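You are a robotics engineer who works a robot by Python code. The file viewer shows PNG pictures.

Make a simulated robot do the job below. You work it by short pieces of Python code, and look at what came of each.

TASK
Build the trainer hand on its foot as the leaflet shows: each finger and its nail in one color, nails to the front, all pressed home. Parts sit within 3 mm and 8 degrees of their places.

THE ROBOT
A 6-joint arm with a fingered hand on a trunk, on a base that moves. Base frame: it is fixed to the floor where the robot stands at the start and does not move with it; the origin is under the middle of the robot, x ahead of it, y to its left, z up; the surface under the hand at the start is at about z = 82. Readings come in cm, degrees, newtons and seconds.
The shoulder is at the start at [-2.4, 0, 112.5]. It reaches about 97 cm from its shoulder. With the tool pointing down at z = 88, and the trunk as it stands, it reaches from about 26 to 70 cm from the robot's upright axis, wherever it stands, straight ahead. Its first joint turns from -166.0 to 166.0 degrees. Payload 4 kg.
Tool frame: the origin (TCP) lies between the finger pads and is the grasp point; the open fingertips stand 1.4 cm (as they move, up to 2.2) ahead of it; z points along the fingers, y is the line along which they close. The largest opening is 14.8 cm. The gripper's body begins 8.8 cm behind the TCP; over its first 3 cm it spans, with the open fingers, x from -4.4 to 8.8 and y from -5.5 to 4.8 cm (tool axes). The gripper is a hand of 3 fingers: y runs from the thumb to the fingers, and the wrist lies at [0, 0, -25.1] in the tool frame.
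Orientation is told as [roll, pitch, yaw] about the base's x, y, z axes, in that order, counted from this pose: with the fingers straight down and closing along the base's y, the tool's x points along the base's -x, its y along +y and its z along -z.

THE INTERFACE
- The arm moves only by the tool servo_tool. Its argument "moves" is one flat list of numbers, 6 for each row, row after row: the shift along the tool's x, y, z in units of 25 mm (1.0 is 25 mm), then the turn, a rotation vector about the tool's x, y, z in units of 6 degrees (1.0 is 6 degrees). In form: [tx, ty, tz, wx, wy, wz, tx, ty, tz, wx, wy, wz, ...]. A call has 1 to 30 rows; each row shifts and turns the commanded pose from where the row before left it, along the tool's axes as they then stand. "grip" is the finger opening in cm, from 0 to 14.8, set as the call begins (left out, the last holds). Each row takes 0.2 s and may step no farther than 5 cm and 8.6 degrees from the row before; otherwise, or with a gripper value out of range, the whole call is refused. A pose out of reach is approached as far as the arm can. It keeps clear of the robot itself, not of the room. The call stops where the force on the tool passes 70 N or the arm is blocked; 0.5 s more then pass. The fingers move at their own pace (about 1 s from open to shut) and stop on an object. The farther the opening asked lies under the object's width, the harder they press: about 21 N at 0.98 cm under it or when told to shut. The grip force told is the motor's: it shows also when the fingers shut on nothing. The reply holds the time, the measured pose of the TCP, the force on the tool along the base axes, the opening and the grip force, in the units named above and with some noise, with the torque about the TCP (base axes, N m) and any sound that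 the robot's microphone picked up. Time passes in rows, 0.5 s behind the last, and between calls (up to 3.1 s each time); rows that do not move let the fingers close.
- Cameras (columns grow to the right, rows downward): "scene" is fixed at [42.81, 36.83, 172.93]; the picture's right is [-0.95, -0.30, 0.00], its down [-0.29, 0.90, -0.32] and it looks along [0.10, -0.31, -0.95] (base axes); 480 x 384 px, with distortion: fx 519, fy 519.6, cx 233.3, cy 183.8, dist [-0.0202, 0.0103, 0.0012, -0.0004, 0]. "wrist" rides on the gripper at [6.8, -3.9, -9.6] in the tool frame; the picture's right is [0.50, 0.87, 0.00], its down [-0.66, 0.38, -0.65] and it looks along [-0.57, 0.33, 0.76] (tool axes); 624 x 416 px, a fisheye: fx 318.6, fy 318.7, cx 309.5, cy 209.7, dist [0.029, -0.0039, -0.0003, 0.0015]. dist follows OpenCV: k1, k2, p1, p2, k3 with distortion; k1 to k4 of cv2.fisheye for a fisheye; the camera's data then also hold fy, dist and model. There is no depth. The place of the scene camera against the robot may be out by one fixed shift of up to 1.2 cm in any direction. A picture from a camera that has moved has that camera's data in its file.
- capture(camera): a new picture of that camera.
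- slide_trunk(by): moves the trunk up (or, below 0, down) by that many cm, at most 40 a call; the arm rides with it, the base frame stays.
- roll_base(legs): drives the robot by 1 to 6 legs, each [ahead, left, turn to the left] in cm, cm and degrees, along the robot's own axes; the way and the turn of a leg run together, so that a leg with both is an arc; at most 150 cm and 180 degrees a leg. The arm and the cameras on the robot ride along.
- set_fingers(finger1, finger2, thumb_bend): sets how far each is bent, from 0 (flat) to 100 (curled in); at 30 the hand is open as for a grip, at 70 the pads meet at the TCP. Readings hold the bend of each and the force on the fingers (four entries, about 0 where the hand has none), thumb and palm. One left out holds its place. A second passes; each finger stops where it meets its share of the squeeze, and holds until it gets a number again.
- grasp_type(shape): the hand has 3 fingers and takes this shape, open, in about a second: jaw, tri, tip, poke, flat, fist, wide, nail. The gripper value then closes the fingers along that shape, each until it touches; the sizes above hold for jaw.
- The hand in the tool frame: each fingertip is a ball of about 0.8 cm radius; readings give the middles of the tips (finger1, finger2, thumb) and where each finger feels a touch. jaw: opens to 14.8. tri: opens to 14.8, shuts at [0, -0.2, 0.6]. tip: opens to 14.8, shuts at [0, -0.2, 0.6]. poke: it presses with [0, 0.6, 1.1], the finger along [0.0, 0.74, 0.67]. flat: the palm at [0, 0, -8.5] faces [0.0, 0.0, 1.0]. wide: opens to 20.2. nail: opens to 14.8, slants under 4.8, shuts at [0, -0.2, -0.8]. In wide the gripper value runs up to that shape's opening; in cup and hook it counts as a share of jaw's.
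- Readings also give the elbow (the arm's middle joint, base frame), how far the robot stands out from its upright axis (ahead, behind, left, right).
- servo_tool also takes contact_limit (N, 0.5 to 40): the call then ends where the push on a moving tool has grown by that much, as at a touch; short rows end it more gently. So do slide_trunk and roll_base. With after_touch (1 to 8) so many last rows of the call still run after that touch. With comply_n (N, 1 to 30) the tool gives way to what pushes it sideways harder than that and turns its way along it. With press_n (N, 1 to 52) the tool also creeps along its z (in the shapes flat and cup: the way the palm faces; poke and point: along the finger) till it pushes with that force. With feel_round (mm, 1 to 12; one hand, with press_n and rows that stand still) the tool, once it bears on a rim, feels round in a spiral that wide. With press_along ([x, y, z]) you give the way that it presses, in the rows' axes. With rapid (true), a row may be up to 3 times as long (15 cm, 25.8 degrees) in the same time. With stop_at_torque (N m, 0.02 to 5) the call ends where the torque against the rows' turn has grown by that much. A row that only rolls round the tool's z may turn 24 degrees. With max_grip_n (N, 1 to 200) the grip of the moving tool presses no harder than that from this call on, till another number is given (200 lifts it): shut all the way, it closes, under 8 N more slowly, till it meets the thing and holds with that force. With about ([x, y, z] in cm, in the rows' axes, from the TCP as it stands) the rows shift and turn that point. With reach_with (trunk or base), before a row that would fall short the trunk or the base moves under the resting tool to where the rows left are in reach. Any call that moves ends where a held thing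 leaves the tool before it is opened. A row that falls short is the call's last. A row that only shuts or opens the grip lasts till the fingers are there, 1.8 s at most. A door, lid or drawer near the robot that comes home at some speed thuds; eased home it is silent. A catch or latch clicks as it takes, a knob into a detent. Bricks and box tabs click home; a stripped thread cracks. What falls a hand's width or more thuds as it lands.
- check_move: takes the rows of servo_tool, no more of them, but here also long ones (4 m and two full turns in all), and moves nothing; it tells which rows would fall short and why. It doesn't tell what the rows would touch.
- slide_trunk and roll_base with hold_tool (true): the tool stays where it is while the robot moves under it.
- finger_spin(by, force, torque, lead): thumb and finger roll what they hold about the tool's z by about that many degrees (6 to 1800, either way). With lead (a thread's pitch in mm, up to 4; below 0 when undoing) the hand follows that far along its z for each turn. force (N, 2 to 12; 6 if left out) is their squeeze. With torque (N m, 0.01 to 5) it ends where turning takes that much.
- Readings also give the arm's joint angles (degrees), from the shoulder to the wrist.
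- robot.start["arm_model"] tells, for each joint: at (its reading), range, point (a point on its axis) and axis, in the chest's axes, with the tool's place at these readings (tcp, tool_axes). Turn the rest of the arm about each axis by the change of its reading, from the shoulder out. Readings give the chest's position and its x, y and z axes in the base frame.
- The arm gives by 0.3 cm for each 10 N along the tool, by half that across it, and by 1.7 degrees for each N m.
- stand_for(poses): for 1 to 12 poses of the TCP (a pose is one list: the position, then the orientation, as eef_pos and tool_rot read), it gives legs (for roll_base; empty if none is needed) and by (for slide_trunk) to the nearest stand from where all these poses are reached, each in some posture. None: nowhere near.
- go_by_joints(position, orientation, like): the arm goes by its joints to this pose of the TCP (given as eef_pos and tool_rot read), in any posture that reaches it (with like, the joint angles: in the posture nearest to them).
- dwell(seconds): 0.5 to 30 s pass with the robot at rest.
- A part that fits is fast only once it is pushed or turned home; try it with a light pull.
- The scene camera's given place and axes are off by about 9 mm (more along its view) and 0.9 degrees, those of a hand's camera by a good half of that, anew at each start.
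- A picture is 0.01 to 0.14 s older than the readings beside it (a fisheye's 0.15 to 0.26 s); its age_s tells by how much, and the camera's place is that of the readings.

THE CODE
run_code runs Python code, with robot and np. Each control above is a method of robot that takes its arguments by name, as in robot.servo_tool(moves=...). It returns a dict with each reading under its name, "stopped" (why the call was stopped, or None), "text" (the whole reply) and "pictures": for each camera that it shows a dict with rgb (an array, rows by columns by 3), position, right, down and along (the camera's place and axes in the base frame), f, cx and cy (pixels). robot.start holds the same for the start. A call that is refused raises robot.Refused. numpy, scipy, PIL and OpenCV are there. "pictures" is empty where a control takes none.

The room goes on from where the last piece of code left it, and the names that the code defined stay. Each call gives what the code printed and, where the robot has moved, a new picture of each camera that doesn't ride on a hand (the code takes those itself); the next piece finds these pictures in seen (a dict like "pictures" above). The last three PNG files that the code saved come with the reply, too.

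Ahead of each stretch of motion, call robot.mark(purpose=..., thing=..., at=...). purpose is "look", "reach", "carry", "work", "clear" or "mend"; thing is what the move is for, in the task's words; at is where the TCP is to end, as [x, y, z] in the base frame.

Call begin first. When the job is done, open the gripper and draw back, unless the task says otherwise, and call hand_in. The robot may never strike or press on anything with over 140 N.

Request:
begin()

```text
The code runs in /workdir/runs/start0.
clock: 0.0
eef_pos: [40.49, -5.32, 110.75]
tool_rot: [0.0, 0.0, 0.0]
contact_force: [0.2, -0.6, -0.5]
ft_torque: [0.01, -0.02, 0.02]
opening: 14.8
grasp_force: 0.0
shape: jaw
bend: [30.0, 30.0, 30.0]
finger forces: [0.1, 0.0, 0.0, 0.1, 0.1, 0.0]
fingertips: [[7.09, 4.16, 0.64], [-7.1, 4.15, 0.59], [-0.02, -8.17, 0.68]]
joint angles: [7.7, 3.6, 0.0, 106.5, 1.1, 62.3, -98.1]
elbow: [8.6, -0.78, 148.5]
trunk travel left (down, up): [-27.5, 4.2]
robot x, y, heading: [-0.02, -0.12, 0.1]
stands out: [48.8, 27.8, 34.3, 26.0]
chest position: [-5.45, -0.07, 113.01]
chest axes: [[0.9912, 0.0, -0.1322], [0.0, 1.0, 0.0], [0.1322, 0.0, 0.9912]]
at 0 s; pictures: scene
```

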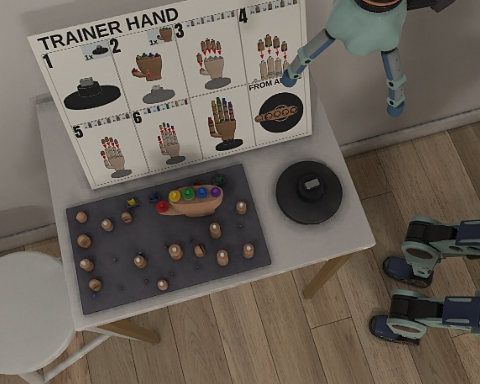

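```python
from PIL import Image
import cv2, json
print({k:v for k,v in robot.start.items() if k not in('pictures','text')})
s=robot.start['pictures']['scene']
print({k:v for k,v in s.items() if k!='rgb'})
def save(rgb,name,scale=1,box=None):
    im=Image.fromarray(rgb)
    if box: im=im.crop(box)
    im=im.resize((int(im.width*scale),int(im.height*scale)),Image.LANCZOS)
    im.save(name)
save(s['rgb'],'s0.png',3)
w=robot.capture(camera='wrist')
print(w.keys())
w0=w['pictures']['wrist']
print({k:v for k,v in w0.items() if k!='rgb'})
save(w0['rgb'],'w0.png',2)
```

```text
{'stopped': None, 'clock': 0.0, 'eef_pos': [40.49, -5.32, 110.75], 'tool_rot': [0.0, 0.0, 0.0], 'contact_force': [0.2, -0.6, -0.5], 'ft_torque': [0.01, -0.02, 0.02], 'opening': 14.8, 'grasp_force': 0.0, 'shape': 'jaw', 'bend': [30.0, 30.0, 30.0], 'finger forces': [0.1, 0.0, 0.0, 0.1, 0.1, 0.0], 'fingertips': [[7.09, 4.16, 0.64], [-7.1, 4.15, 0.59], [-0.02, -8.17, 0.68]], 'joint angles': [7.7, 3.6, 0.0, 106.5, 1.1, 62.3, -98.1], 'elbow': [8.6, -0.78, 148.5], 'trunk travel left (down, up)': [-27.5, 4.2], 'robot x, y, heading': [-0.02, -0.12, 0.1], 'stands out': [48.8, 27.8, 34.3, 26.0], 'chest position': [-5.45, -0.07, 113.01], 'chest axes': [[0.9912, 0.0, -0.1322], [0.0, 1.0, 0.0], [0.1322, 0.0, 0.9912]], 'arm_model': {'at': [7.68, 3.62, 0.0, 106.52, 1.15, 62.33, -98.15], 'range': [[-164.0, 164.0], [-84.0, 118.0], [0.0, 0.0], [2.0, 147.0], [-164.0, 164.0], [-115.0, 115.0], [-172.0, 172.0]], 'point': [[3.0, 0.0, -16.75], [3.0, 0.0, 0.0], [3.7, -0.09, 11.21], [9.1, -0.82, 37.13], [20.69, -2.39, 36.89], [42.56, -5.34, 28.8], [43.48, -5.34, 21.86]], 'axis': [[0.0, 0.0, -1.0], [0.1337, 0.991, 0.0], [0.0, 0.0, 0.0], [0.1337, 0.991, 0.0], [0.9304, -0.1255, -0.3443], [0.1405, 0.9899, 0.0188], [0.1323, 0.0, -0.9912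]], 'slides': [False, False, False, False, False, False, False], 'tcp': [45.87, -5.33, 3.95], 'tool_axes': [[-0.9912, 0.0, -0.1323], [0.0, 1.0, 0.0], [0.1323, 0.0, -0.9912]]}}
{'position': array([ 42.81,  36.83, 172.93]), 'right': array([-0.9525, -0.3044,  0.    ]), 'down': array([-0.288 ,  0.9011, -0.3242]), 'along': array([ 0.0987, -0.3088, -0.946 ]), 'f': 519.0, 'cx': 233.3, 'cy': 183.8, 'fy': 519.6, 'dist': array([-0.0202,  0.0103,  0.0012, -0.0004,  0.    ]), 'model': 'radial', 'age_s': 0.032}
dict_keys(['stopped', 'text', 'taken', 'pictures'])
{'position': array([ 33.75,  -9.21, 120.47]), 'right': array([-4.997e-01,  8.662e-01, -2.000e-04]), 'down': array([0.6556, 0.3784, 0.6534]), 'along': array([ 0.5661,  0.3263, -0.757 ]), 'f': 318.6, 'cx': 309.5, 'cy': 209.7, 'fy': 318.7, 'dist': array([ 0.029 , -0.0039, -0.0003,  0.0015]), 'model': 'fisheye', 'age_s': 0.248}
at 0 s; pictures: s0.png, w0.png
```

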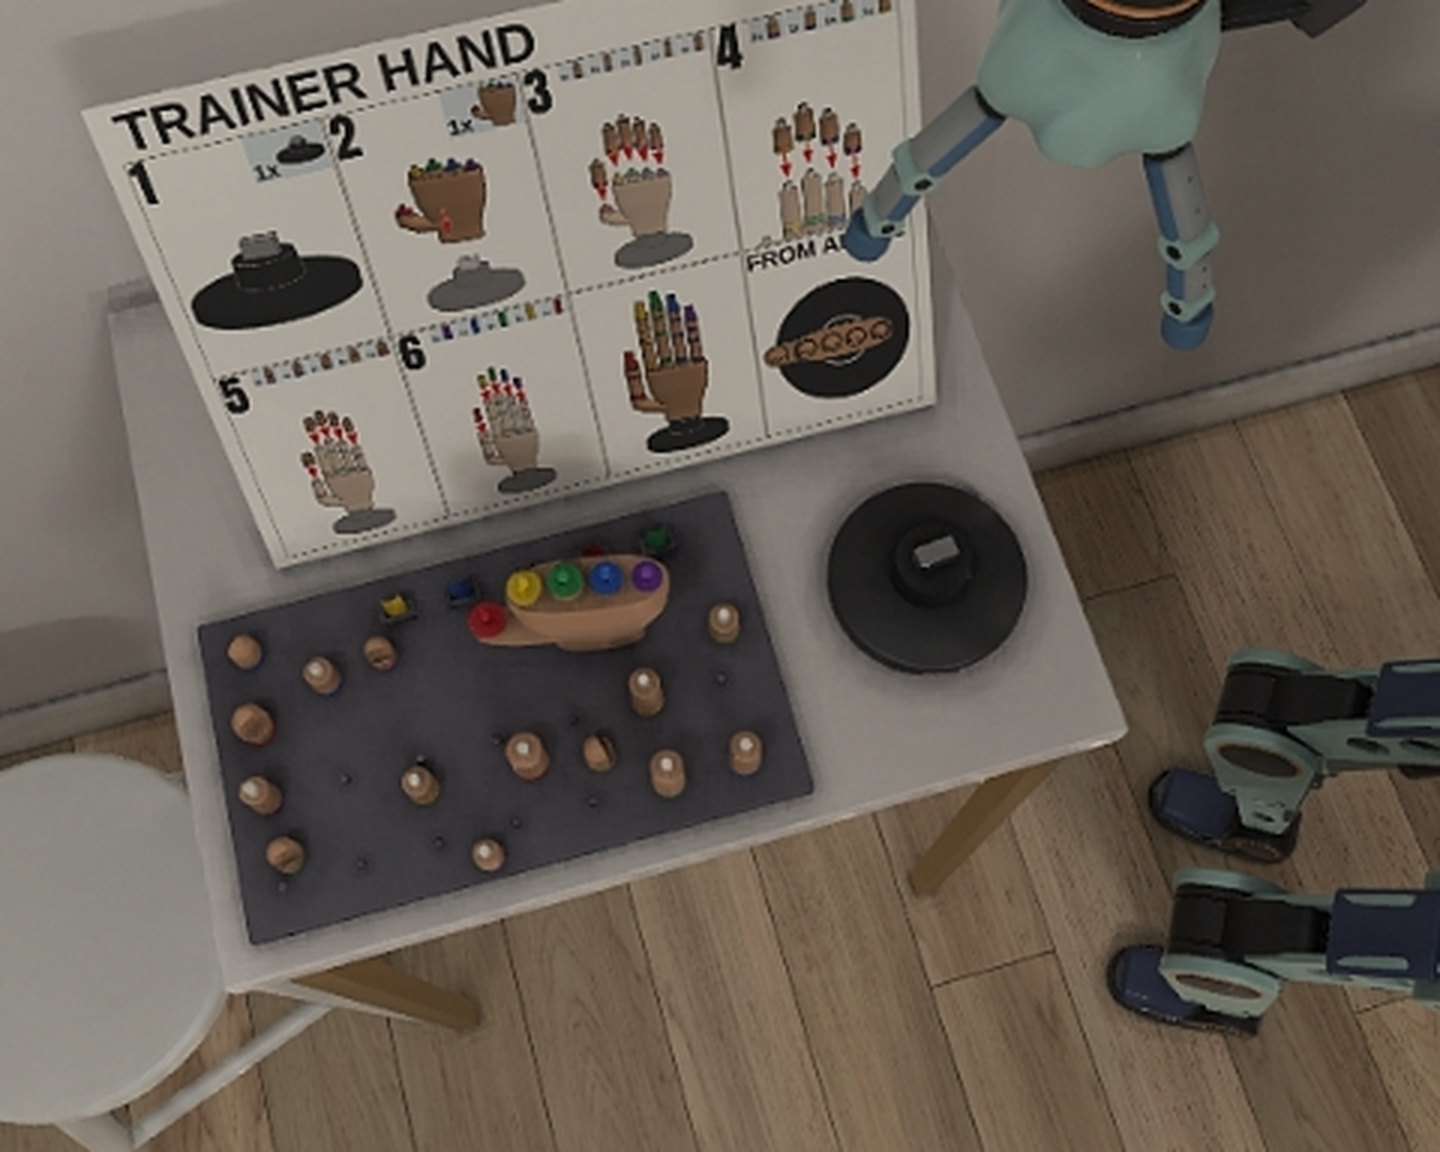

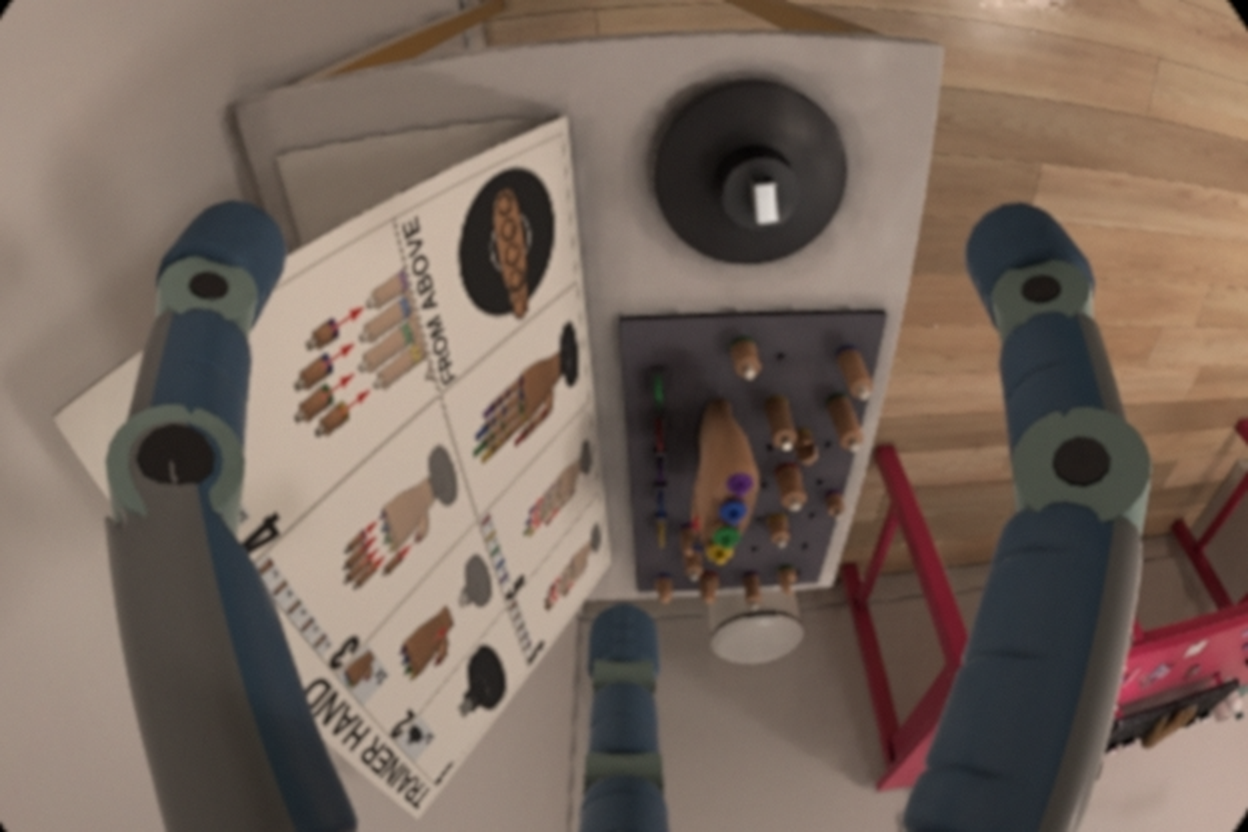

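```python
def cap(cam,n=6):
    ps=[robot.capture(camera=cam)['pictures'][cam] for i in range(n)]
    p=dict(ps[-1]); p['rgb']=np.clip(np.mean([q['rgb'].astype(float) for q in ps],0)+.5,0,255).astype(np.uint8)
    return p
S0=cap('scene',12); W0=cap('wrist',12)
def save(rgb,name,scale=1,box=None,gamma=1.0,sharp=0):
    a=rgb.astype(float)
    if sharp: a=a+sharp*(a-cv2.GaussianBlur(a,(0,0),1.2))
    a=255*np.clip(a/255,0,1)**gamma
    im=Image.fromarray(a.astype(np.uint8))
    if box: im=im.crop(box)
    im=im.resize((int(im.width*scale),int(im.height*scale)),Image.BICUBIC)
    im.save(name)
save(S0['rgb'],'a.png',5,(20,0,320,195))
save(S0['rgb'],'b.png',7,(60,155,280,320),0.7)
save(W0['rgb'],'c.png',7,(300,140,460,320),0.7,1)
```

```text
at 0 s; pictures: a.png, b.png, c.png
```

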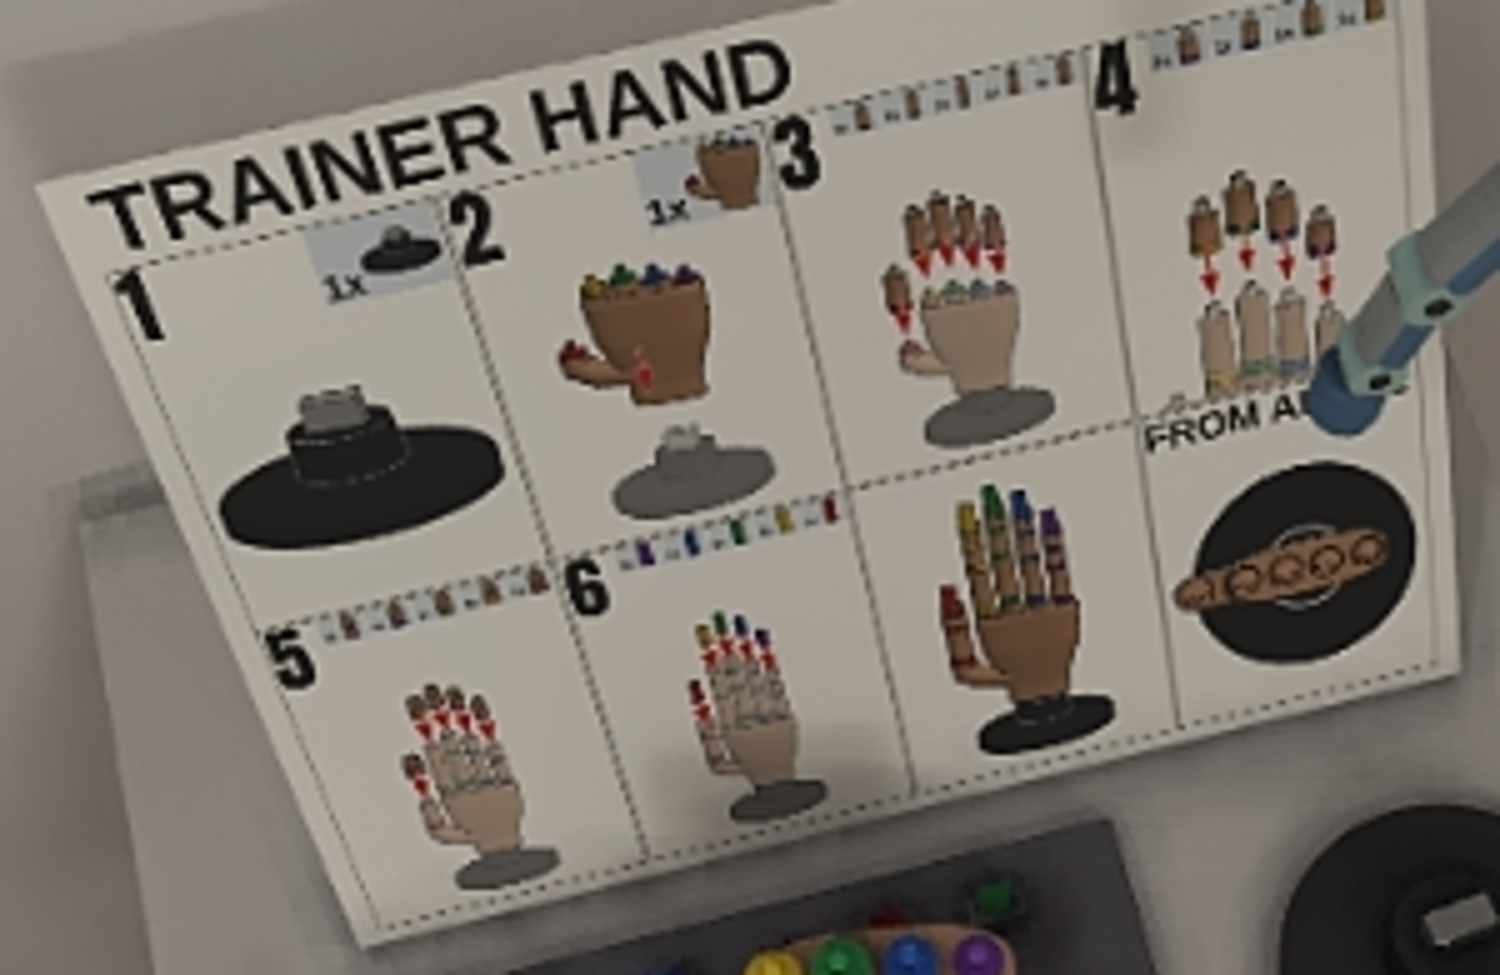

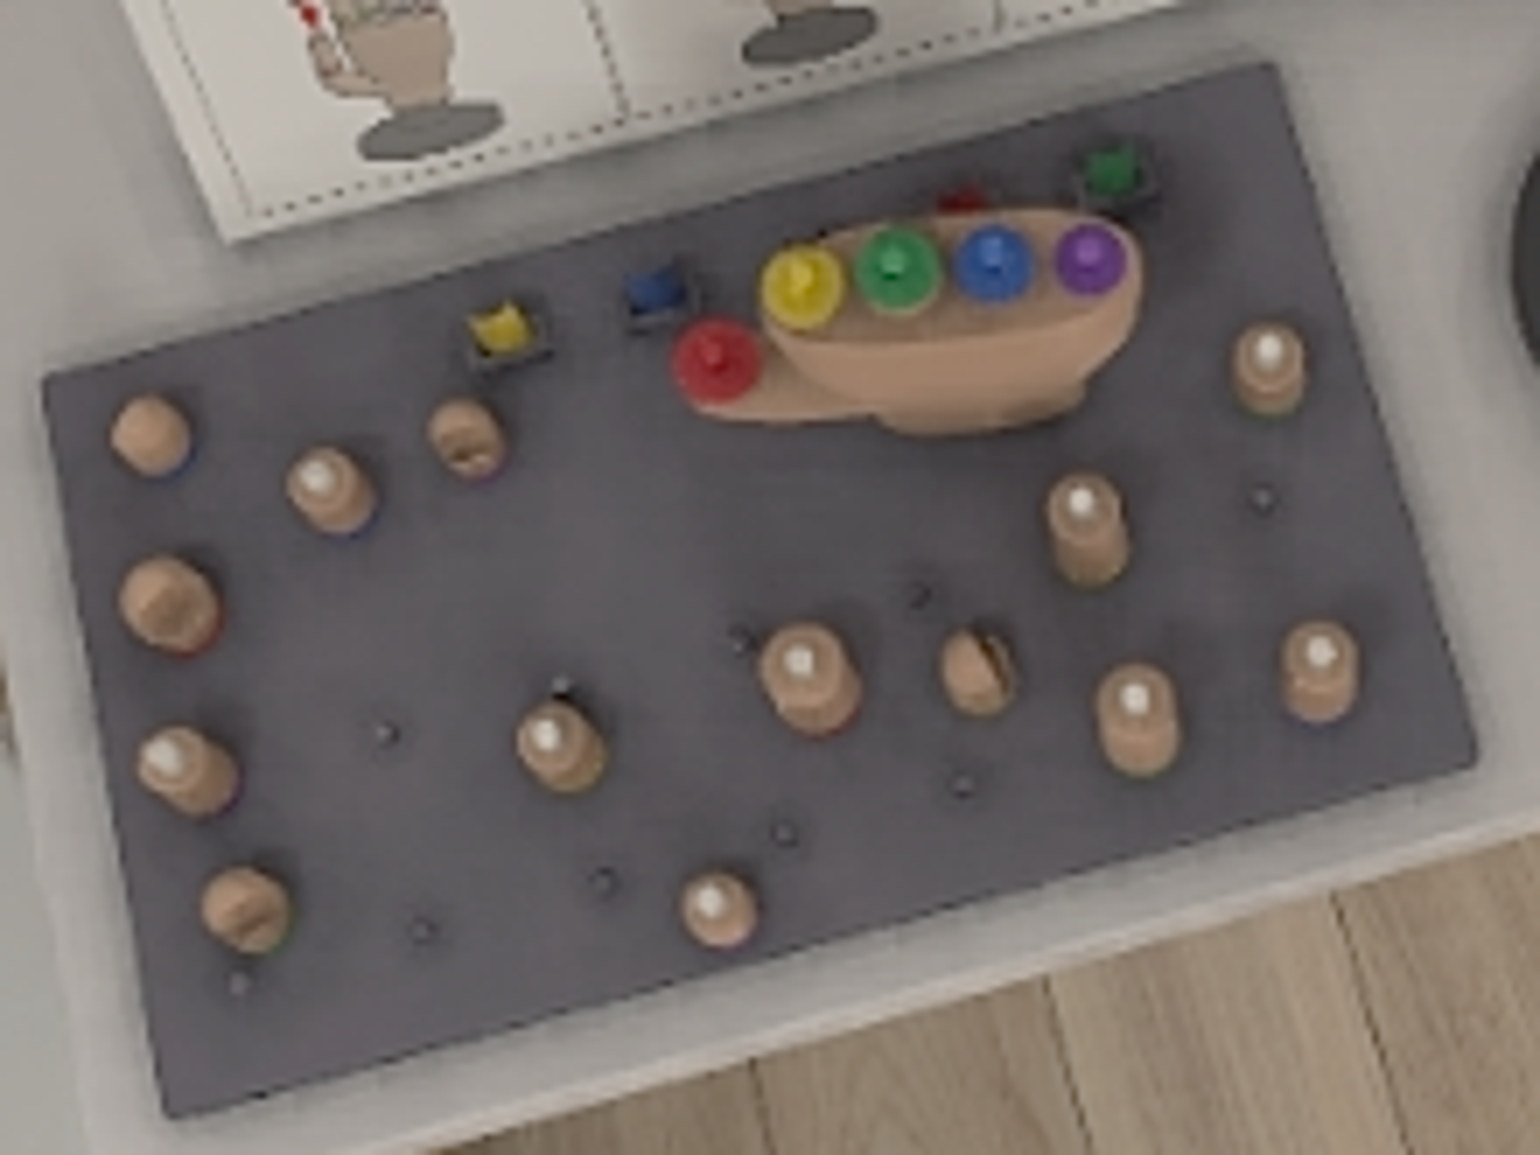

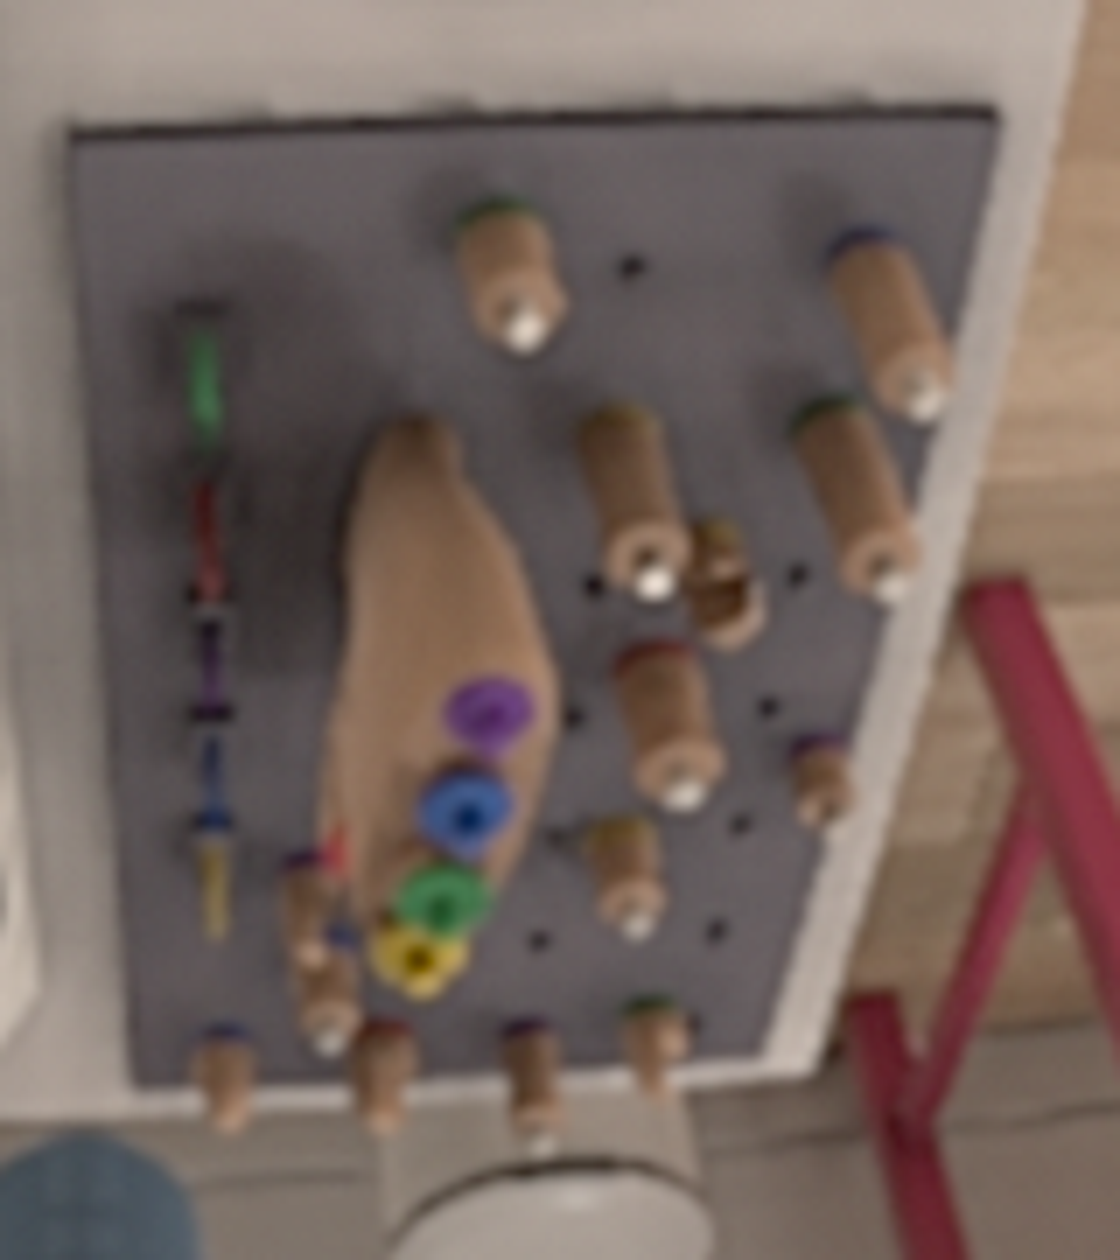

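```python
from scipy.spatial.transform import Rotation as Rot
from scipy.optimize import least_squares
np.set_printoptions(precision=2,suppress=True,linewidth=160)
def Rcam(p): 
    M=np.array([p['right'],p['down'],p['along']],float); u,_,v=np.linalg.svd(M); return u@v
def proj(p,X):
    X=np.atleast_2d(np.array(X,float)); c=(X-p['position'])@Rcam(p).T
    d=p['dist']
    if p['model']=='fisheye':
        r=np.hypot(c[:,0],c[:,1]); th=np.arctan2(r,c[:,2])
        td=th*(1+d[0]*th**2+d[1]*th**4+d[2]*th**6+d[3]*th**8)
        x=c[:,0]/np.maximum(r,1e-9)*td; y=c[:,1]/np.maximum(r,1e-9)*td
    else:
        a=c[:,0]/c[:,2]; b=c[:,1]/c[:,2]; r2=a*a+b*b; k=1+d[0]*r2+d[1]*r2**2+d[4]*r2**3
        x=a*k+2*d[2]*a*b+d[3]*(r2+2*a*a); y=b*k+d[2]*(r2+2*b*b)+2*d[3]*a*b
    return np.stack([p['f']*x+p['cx'],p['fy']*y+p['cy']],1)
def ray(p,uv):
    x=(uv[0]-p['cx'])/p['f']; y=(uv[1]-p['cy'])/p['fy']; d=p['dist']
    if p['model']=='fisheye':
        td=np.hypot(x,y); th=td
        for i in range(20): th=td/(1+d[0]*th**2+d[1]*th**4+d[2]*th**6+d[3]*th**8)
        c=np.array([np.sin(th)*x/max(td,1e-9),np.sin(th)*y/max(td,1e-9),np.cos(th)])
    else:
        a,b=x,y
        for i in range(20):
            r2=a*a+b*b; k=1+d[0]*r2+d[1]*r2**2+d[4]*r2**3
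            a=(x-2*d[2]*a*b-d[3]*(r2+2*a*a))/k; b=(y-d[2]*(r2+2*b*b)-2*d[3]*a*b)/k
        c=np.array([a,b,1]); c/=np.linalg.norm(c)
    return Rcam(p).T@c
def onz(p,uv,z):
    r=ray(p,uv); return p['position']+r*(z-p['position'][2])/r[2]
def tri(obs):
    A=np.zeros((3,3)); b=np.zeros(3)
    for p,uv in obs:
        r=ray(p,uv); M=np.eye(3)-np.outer(r,r); A+=M; b+=M@p['position']
    X=np.linalg.solve(A,b)
    return X,[np.linalg.norm(np.cross(X-p['position'],ray(p,uv))) for p,uv in obs]
def px(u,v,scale,box): return np.array([(u+.5)/scale-.5+box[0],(v+.5)/scale-.5+box[1]])
sb=lambda u,v:px(u,v,7,(60,155)); wb=lambda u,v:px(u,v,7,(300,140))
pairs={'matNR':((1275,62),(70,130)),'matFR':((1480,765),(998,112)),'matNL':((42,378),(133,1088)),'matFL':((168,1118),(765,1055)),
'g2':((1268,348),(523,328)),'y1':((1080,500),(652,582)),'b1':((1320,652),(923,400)),'g1':((1135,697),(888,585)),'r1':((799,661),(682,792)),'y2':((546,735),(637,922)),'p2':((708,902),(827,815)),
'b2':((316,478),(329,1040)),'p1':((162,756),(541,1142)),
'pin1':((1262,497),(631,266)),'pin2':((962,783),(797,575)),'pin3':((785,832),(768,707)),'pin4':((603,882),(740,824)),'pin5':((423,930),(716,931)),'pin6':((386,733),(540,940)),
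'Pp':((1090,260),(489,712)),'Pb':((995,265),(465,805)),'Pg':((898,270),(443,898)),'Py':((802,287),(420,955))}
for k,(a,b) in pairs.items():
    X,e=tri([(S0,sb(*a)),(W0,wb(*b))]); print(k,X,np.round(e,2))
print('foot',tri([(S0,px(936,551,3,(0,0))),(W0,px(766,202,2,(0,0)))]))
save(S0['rgb'],'a.png',12,(265,150,355,235),0.6)
save(W0['rgb'],'b.png',8,(315,30,435,140),0.6)
```

```text
matNR [52.7   2.65 83.11] [0.95 0.95]
matFR [42.51 19.04 82.35] [1.1 1.1]
matNL [80.32 20.61 82.89] [0.8 0.8]
matFL [70.07 36.91 82.78] [0.87 0.87]
g2 [50.34 11.29 86.38] [0.97 0.97]
y1 [53.39 16.73 87.8 ] [0.96 0.96]
b1 [46.88 18.57 87.63] [1.02 1.02]
g1 [50.67 20.99 88.14] [1. 1.]
r1 [58.64 22.34 87.03] [0.97 0.97]
y2 [63.99 25.73 85.89] [0.91 0.91]
p2 [59.1  28.25 85.  ] [0.96 0.96]
b2 [71.61 21.44 86.15] [0.92 0.92]
p1 [72.3  29.09 86.78] [0.87 0.87]
pin1 [49.56 14.21 83.11] [0.97 0.97]
pin2 [54.45 23.43 83.05] [0.95 0.95]
pin3 [58.2  25.89 83.08] [0.94 0.94]
pin4 [62.04 28.39 83.01] [0.92 0.92]
pin5 [65.77 30.84 83.12] [0.89 0.89]
pin6 [68.43 26.56 83.13] [0.88 0.88]
Pp [54.34 12.31 92.73] [0.91 0.91]
Pb [56.32 13.19 93.09] [0.9 0.9]
Pg [58.32 14.1  93.55] [0.89 0.89]
Py [60.33 15.07 93.23] [0.88 0.88]
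foot (array([39.7 ,  4.36, 87.5 ]), [np.float64(1.008969354614669), np.float64(1.0089693546146672)])
at 0 s; pictures: a.png, b.png
```

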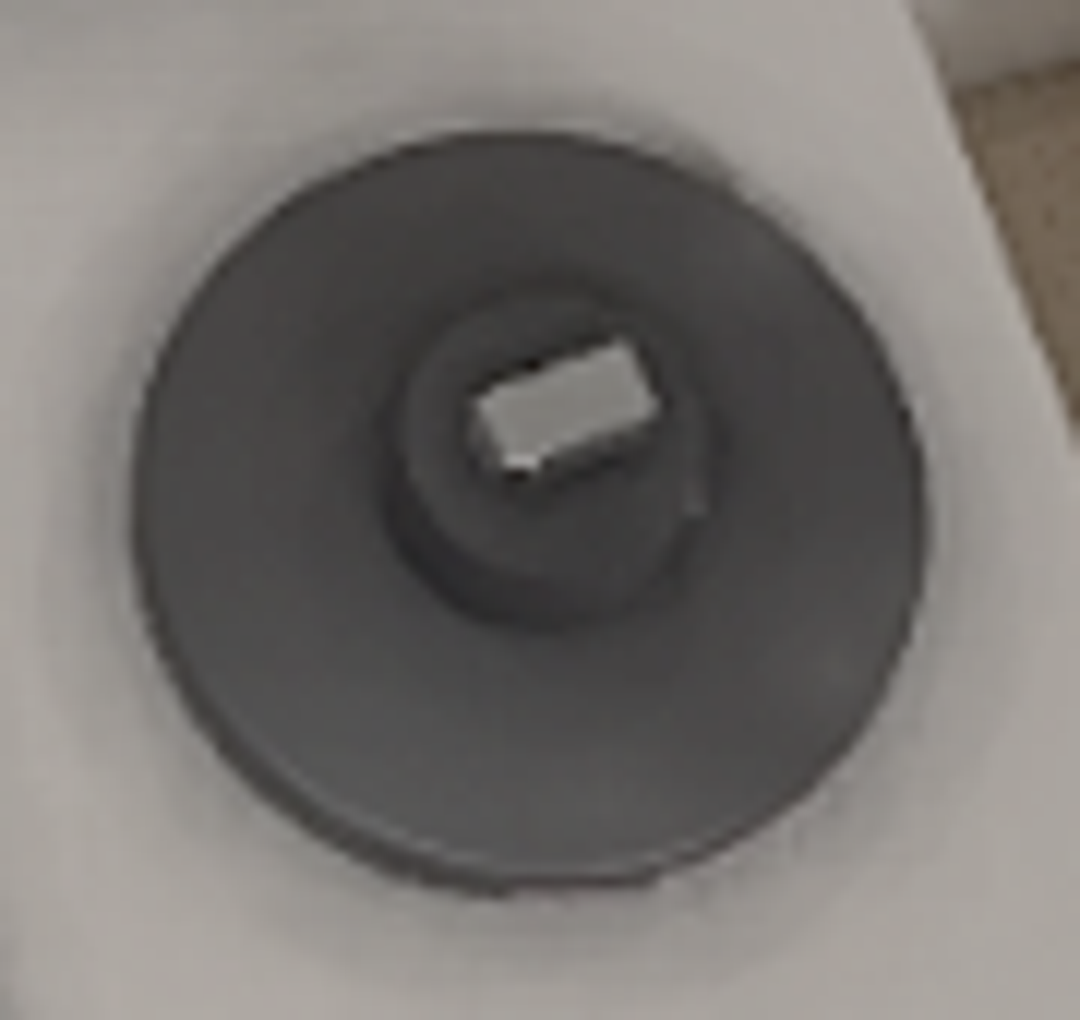

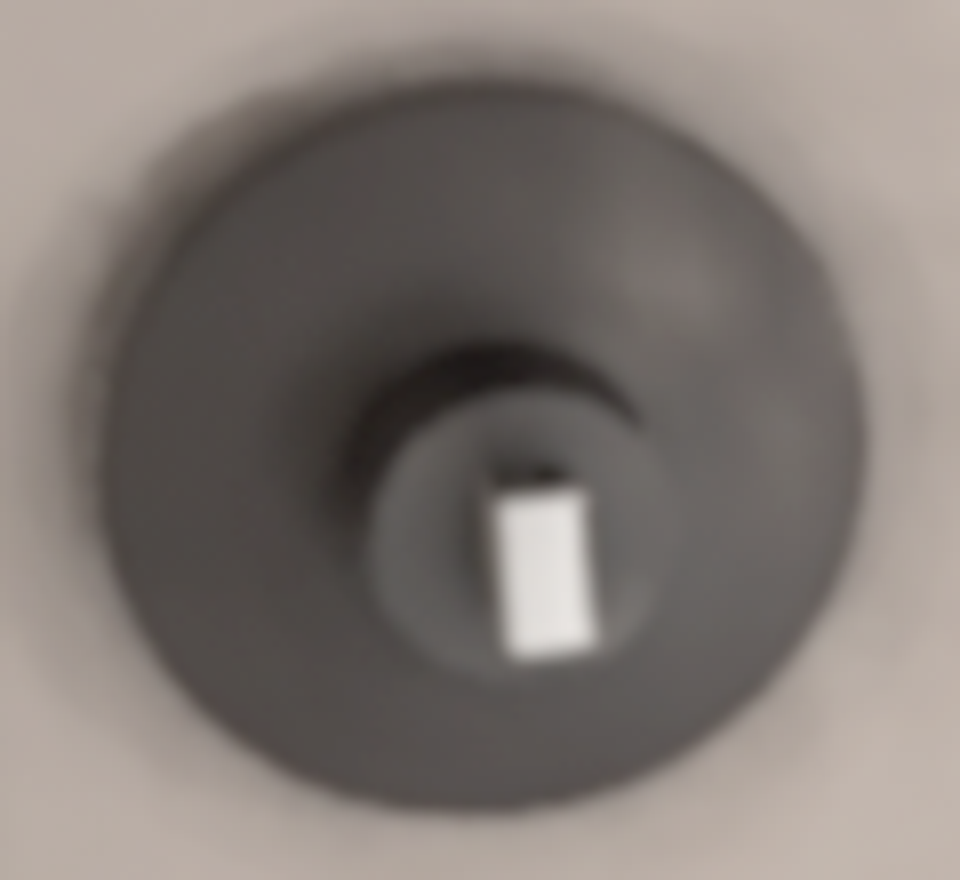

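```python
R0=np.diag([-1.,1,-1])
def Rtool(rpy): return Rot.from_euler('xyz',rpy,degrees=True).as_matrix()@R0
st=robot.start
Rt=Rtool(st['tool_rot']); P=np.array(st['eef_pos'])
tips=np.array(st['fingertips'])@Rt.T+P
print(tips)
from PIL import ImageDraw
def overlay(p,name,scale,box,pts=None,lines=None,gamma=0.8,sharp=0,ret=False):
    a=p['rgb'].astype(float)
    if sharp: a=a+sharp*(a-cv2.GaussianBlur(a,(0,0),1.3))
    a=255*np.clip(a/255,0,1)**gamma
    im=Image.fromarray(a.astype(np.uint8)).crop(box); im=im.resize((int(im.width*scale),int(im.height*scale)),Image.BICUBIC)
    d=ImageDraw.Draw(im)
    f=lambda uv:((uv[0]-box[0]+.5)*scale-.5,(uv[1]-box[1]+.5)*scale-.5)
    if pts is not None and len(pts):
        for uv in proj(p,pts):
            x,y=f(uv); d.line([x-5,y,x+5,y],fill=(0,255,255)); d.line([x,y-5,x,y+5],fill=(0,255,255))
    for L in (lines or []):
        d.line([f(uv) for uv in proj(p,L)],fill=(0,255,0))
    if ret: return im
    im.save(name)
def sphere_out(p,C,r):
    v=C-p['position']; v=v/np.linalg.norm(v); a=np.cross(v,[0.3,0.2,1]); a/=np.linalg.norm(a); b=np.cross(v,a)
    t=np.linspace(0,2*np.pi,40); return C+r*(np.outer(np.cos(t),a)+np.outer(np.sin(t),b))
overlay(W0,'a.png',2.5,(0,0,624,416),tips,[sphere_out(W0,t,0.8) for t in tips])
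overlay(S0,'b.png',6,(260,0,480,140),tips,[sphere_out(S0,t,0.8) for t in tips])
s3=lambda u,v:px(u,v,3,(0,0)); w2=lambda u,v:px(u,v,2,(0,0))
for k,a,b in [('tabFR',(1127,735),(942,43)),('leafBR',(936,404),(567,117)),('leafBL',(277,568),(610,565)),('leafTL',(82,110),(420,815)),('tabFL',(232,992),(833,587))]:
    print(k,tri([(S0,s3(*a)),(W0,w2(*b))]))
print('tabBR',onz(W0,w2(235,106),82),'feet',onz(S0,s3(1150,800),3),onz(S0,s3(1110,985),3),'knee',onz(S0,s3(1215,700),40),onz(S0,s3(1170,920),40))
for yaw in (0,30,60,90,-30,-60,-90):
    poses=[[75,33,85,0,0,yaw],[77,22,85,0,0,yaw],[39.7,4.4,97,0,0,yaw],[37,2,112,0,0,yaw],[46,18,86,0,0,yaw]]
    print(yaw,robot.stand_for(poses=poses)['text'])
```

```text
[[ 33.4   -1.16 110.11]
 [ 47.59  -1.17 110.16]
 [ 40.51 -13.49 110.07]]
tabFR (array([25.44,  9.98, 80.65]), [np.float64(1.0089658704648325), np.float64(1.0089658704648328)])
leafBR (array([42.03, -6.84, 83.5 ]), [np.float64(1.1096274450758616), np.float64(1.1096274450758565)])
leafBL (array([77.13, 15.69, 83.34]), [np.float64(0.9363559686526665), np.float64(0.9363559686526729)])
leafTL (array([ 85.39,   2.95, 108.51]), [np.float64(0.31672515161938203), np.float64(0.3167251516193811)])
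tabFL (array([70.28, 39.64, 82.54]), [np.float64(0.9986357003720925), np.float64(0.9986357003720773)])
tabBR [ 51.73 -27.55  82.  ] feet [ 4.92 -6.35  3.  ] [ 4.72 14.11  3.  ] knee [ 9.62 -7.29 40.  ] [ 9.39 12.4  40.  ]
0 legs: [[22.5, 37.5, 0.0]]
by: 0.0
30 legs: [[22.5, 37.5, 0.0]]
by: 0.0
60 legs: [[22.5, 37.5, 0.0]]
by: 0.0
90 legs: [[30.0, 37.5, 0.0]]
by: -10.0
-30 legs: [[22.5, 37.5, 0.0]]
by: 0.0
-60 legs: [[22.5, 37.5, 0.0]]
by: 0.0
-90 legs: [[22.5, 37.5, 0.0]]
by: 0.0
at 0 s; pictures: scene, a.png, b.png
```

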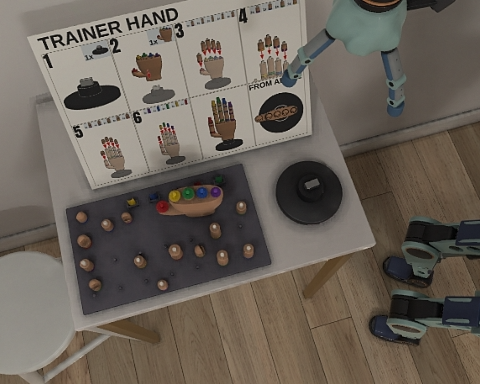

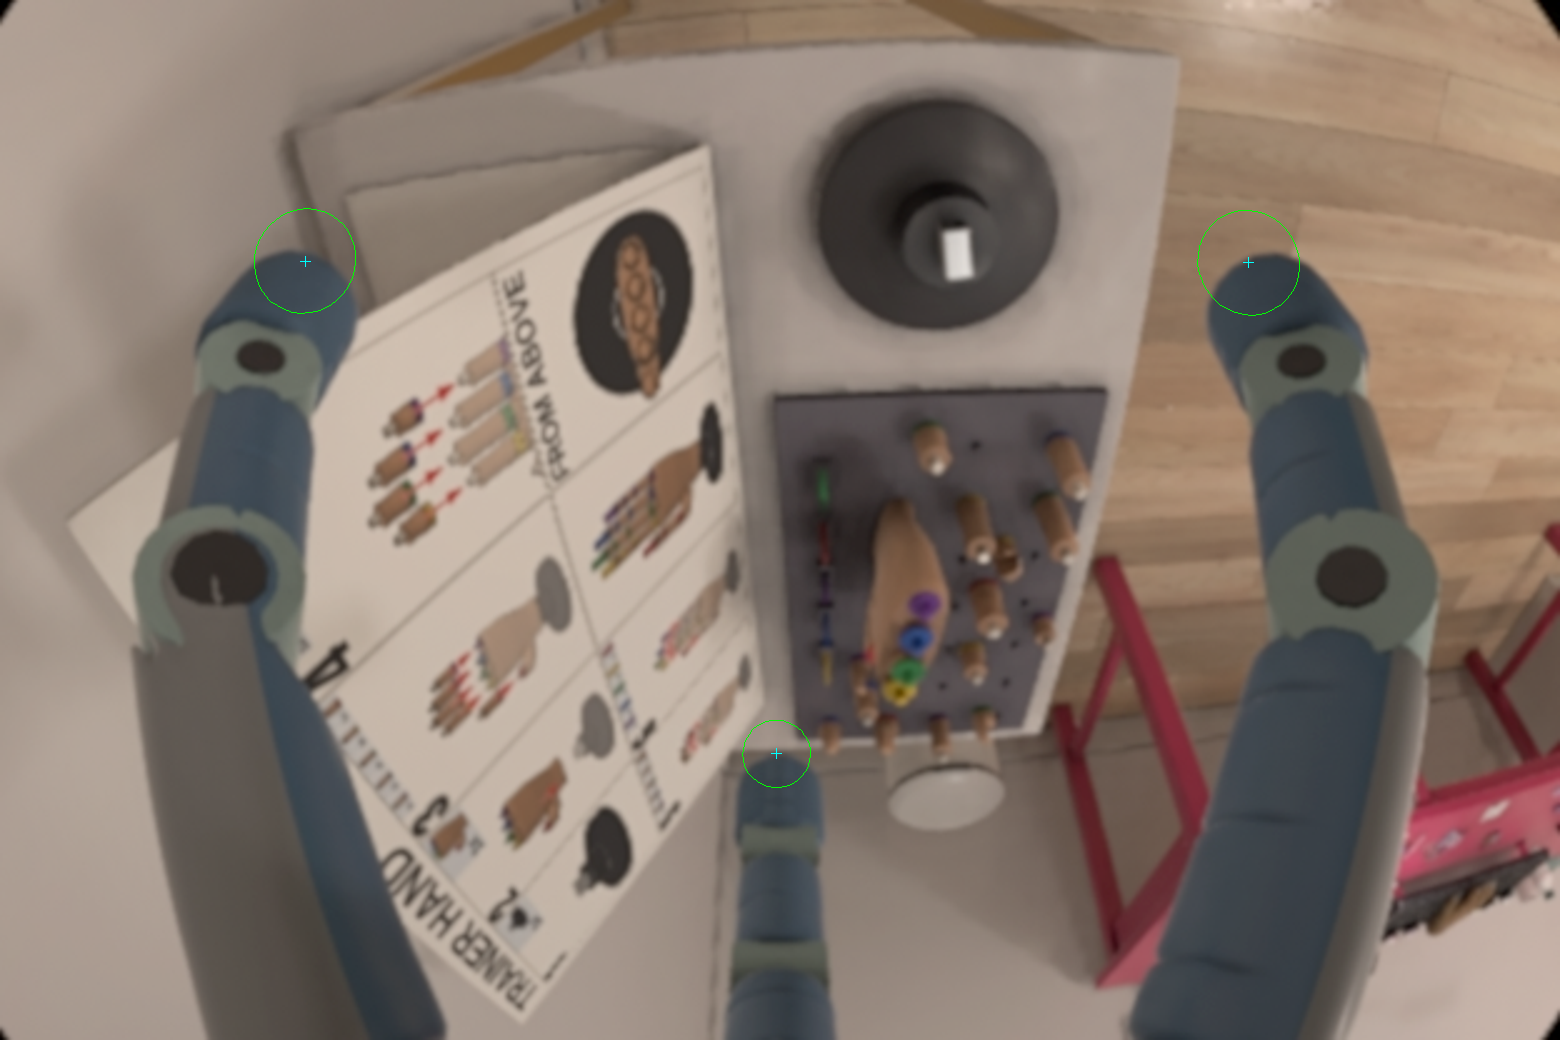

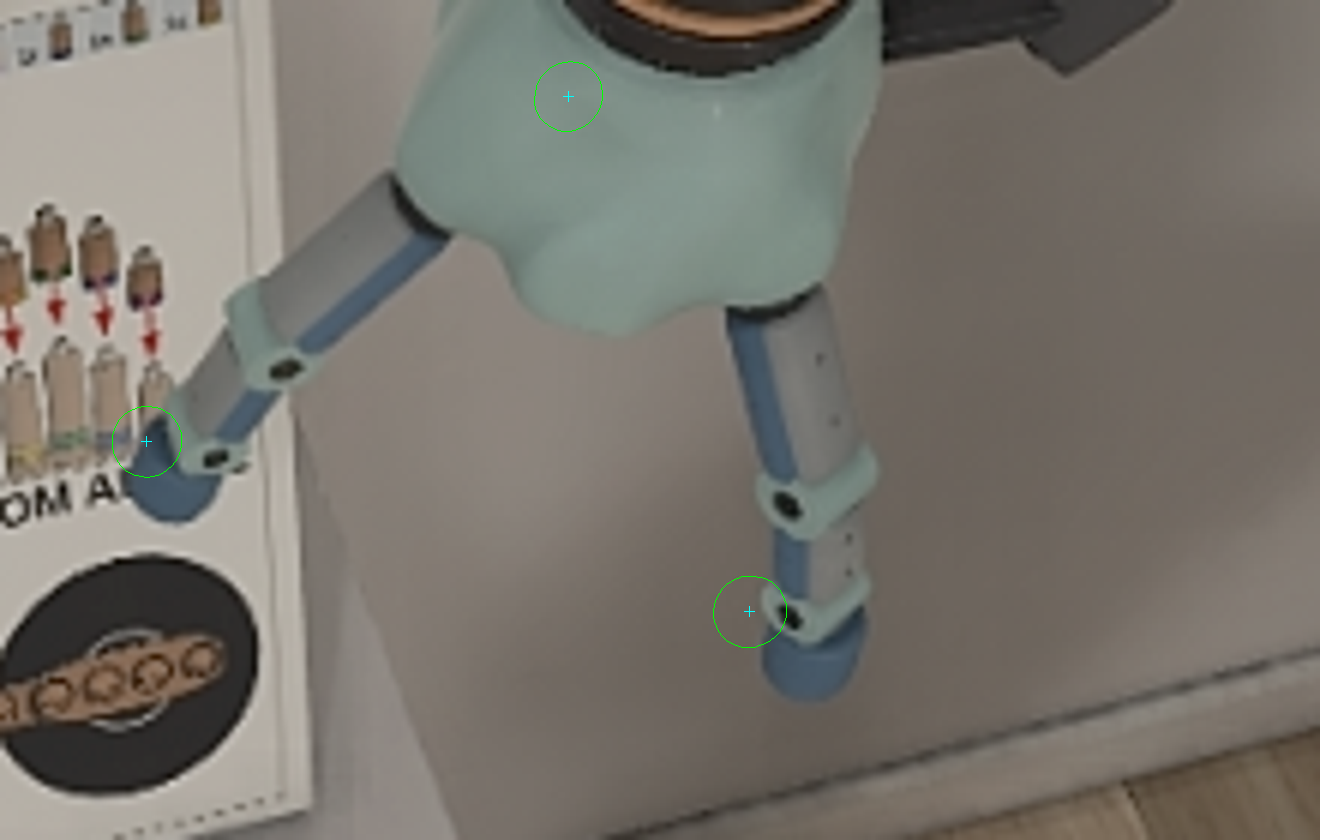

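```python
for k,uv,z in [('red near end',(885,450),0),('red far',(850,570),0),('red top',(890,780),70),('red2',(1180,525),0),('red3',(1243,428),0),('floor edge R',(1245,200),0),('floor top',(1020,3),0)]:
    print(k,onz(W0,w2(*uv),z))
print('leg FR',onz(S0,s3(925,890),0),'leg FL',onz(S0,s3(465,1025),0),'stool',onz(S0,s3(100,930),46))
for ps in ([[75,33,85,0,0,-90]],[[77,22,85,0,0,-90]],[[65,25,85,0,0,-90]],[[68,25,85,0,0,-90]],[[70,25,85,0,0,-90]],[[39.7,4.4,112,0,0,-90]],[[75,33,85,0,0,-90],[77,22,85,0,0,-90],[39.7,4.4,100,0,0,-90]]):
    print(ps,robot.stand_for(poses=ps)['text'].replace('\n',' '))
for dx in (22,25,28,30):
    print(dx,robot.check_move(moves=[-dx/2.5,5.3/2.5,25.7/2.5,0,0,0])['text'])
for dx,z in ((-5,112),(-8,112),(-10,112),(-10,100)):
    print(dx,z,robot.check_move(moves=[-dx/2.5,5.3/2.5,(110.75-z)/2.5,0,0,0])['text'])
```

```text
red near end [ 96.72 111.64   0.  ]
red far [142.91 143.6   -0.  ]
red top [152.85 151.3   70.  ]
red2 [ 57.5  272.81  -0.  ]
red3 [ 12.92 242.76   0.  ]
floor edge R [-24.95 147.32  -0.  ]
floor top [-6.07 56.49  0.  ]
leg FR [25.63 10.04  0.  ] leg FL [68.6  38.62  0.  ] stool [92.04 40.26 46.  ]
[[75, 33, 85, 0, 0, -90]] legs: [[22.5, 37.5, 0.0]] by: 0.0
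[[77, 22, 85, 0, 0, -90]] legs: [[30.0, 37.5, 0.0]] by: 0.0
[[65, 25, 85, 0, 0, -90]] legs: [[15.0, 37.5, 0.0]] by: 0.0
[[68, 25, 85, 0, 0, -90]] legs: [[15.0, 37.5, 0.0]] by: 0.0
[[70, 25, 85, 0, 0, -90]] legs: [[22.5, 37.5, 0.0]] by: 0.0
[[39.7, 4.4, 112, 0, 0, -90]] legs: [] by: 0.0
[[75, 33, 85, 0, 0, -90], [77, 22, 85, 0, 0, -90], [39.7, 4.4, 100, 0, 0, -90]] legs: [[30.0, 37.5, 0.0]] by: 0.0
22 every row is in reach
fingertips at the last pose, as now bent (base frame): [[55.5, 4.1, 84.5], [69.7, 4.1, 84.5], [62.6, -8.2, 84.5]]
25 every row is in reach
fingertips at the last pose, as now bent (base frame): [[58.5, 4.1, 84.5], [72.7, 4.1, 84.5], [65.6, -8.2, 84.5]]
28 every row is in reach
fingertips at the last pose, as now bent (base frame): [[61.5, 4.1, 84.5], [75.7, 4.1, 84.5], [68.6, -8.2, 84.5]]
30 would fall short: row 1 (row 1: the arm is stretched; short by 0.8 cm and 0.0 degrees; no clear posture reaches the last pose from here; it does with the base 10.0 cm ahead and 0.0 to the left; it does with the tool turned by [0.0, -15.0, 0.0] degrees about the base axes; with reach_with the robot looks for a place from which the rows are in reach)
fingertips at the last pose, as now bent (base frame): [[63.5, 4.1, 84.5], [77.7, 4.1, 84.5], [70.6, -8.2, 84.5]]
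-5 112 every row is in reach
fingertips at the last pose, as now bent (base frame): [[28.5, 4.1, 111.4], [42.7, 4.1, 111.4], [35.6, -8.2, 111.4]]
-8 112 every row is in reach
fingertips at the last pose, as now bent (base frame): [[25.5, 4.1, 111.4], [39.7, 4.1, 111.4], [32.6, -8.2, 111.4]]
-10 112 every row is in reach
fingertips at the last pose, as now bent (base frame): [[23.5, 4.1, 111.4], [37.7, 4.1, 111.4], [30.6, -8.2, 111.4]]
-10 100 every row is in reach
fingertips at the last pose, as now bent (base frame): [[23.5, 4.1, 99.4], [37.7, 4.1, 99.4], [30.6, -8.2, 99.4]]
at 0 s; pictures: scene
```

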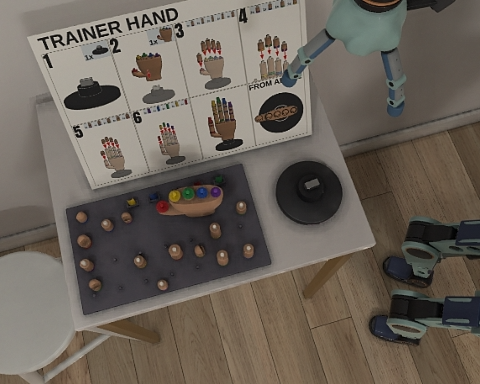

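```python
robot.mark(purpose='reach',thing='palm',at=[49.2,12.5,110.8])
r=robot.roll_base(legs=[[7,37,-25]])
print(r['text']); print(r['pictures'].keys())
c=robot.capture(camera='wrist'); print(c['text'], c['taken'])
ps=[robot.capture(camera='wrist')['pictures']['wrist'] for i in range(6)]
for p in ps: print(p['position'],p['right']*100,p['along']*100,p['age_s'])
W1=cap('wrist',12); S1=cap('scene',12)
save(W1['rgb'],'a.png',2.5,None,0.8,1)
```

```text
clock: 4.3
eef_pos: [41.47, -2.1, 110.78]
tool_rot: [-0.1, 0.1, -4.2]
contact_force: [0.3, -0.4, -0.5]
ft_torque: [-0.02, -0.04, 0.02]
opening: 14.8
grasp_force: 0.0
shape: jaw
bend: [30.0, 30.0, 30.0]
finger forces: [0.0, 0.1, 0.1, 0.1, 0.0, 0.0]
fingertips: [[7.09, 4.16, 0.64], [-7.1, 4.15, 0.59], [-0.02, -8.17, 0.68]]
joint angles: [7.7, 3.6, 0.0, 106.5, 1.1, 62.3, -98.1]
elbow: [9.91, 4.71, 148.2]
trunk travel left (down, up): [-27.5, 4.2]
robot x, y, heading: [1.06, 6.33, -3.9]
stands out: [48.8, 27.8, 34.3, 26.0]
chest position: [-3.95, 6.49, 113.02]
chest axes: [[0.9886, -0.0721, -0.1322], [0.0727, 0.9974, 0.0], [0.1319, -0.0096, 0.9912]]
stops so far: 1
stopped in leg 1: the robot was blocked (the scanner: something stands in the base's way); the commanded pose is now the measured one
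dict_keys([])
taken 
[ 34.39  -5.58 120.47] [-43.6   90.    -0.03] [ 58.83  28.47 -75.69] 0.233
[ 34.39  -5.58 120.47] [-43.6   90.    -0.03] [ 58.83  28.47 -75.69] 0.233
[ 34.39  -5.58 120.47] [-43.6   90.    -0.03] [ 58.83  28.47 -75.69] 0.233
[ 34.39  -5.58 120.47] [-43.6   90.    -0.03] [ 58.83  28.47 -75.69] 0.233
[ 34.39  -5.58 120.47] [-43.6   90.    -0.03] [ 58.83  28.47 -75.69] 0.233
[ 34.39  -5.58 120.47] [-43.6   90.    -0.03] [ 58.83  28.47 -75.69] 0.233
at 4 s; pictures: scene, a.png
```

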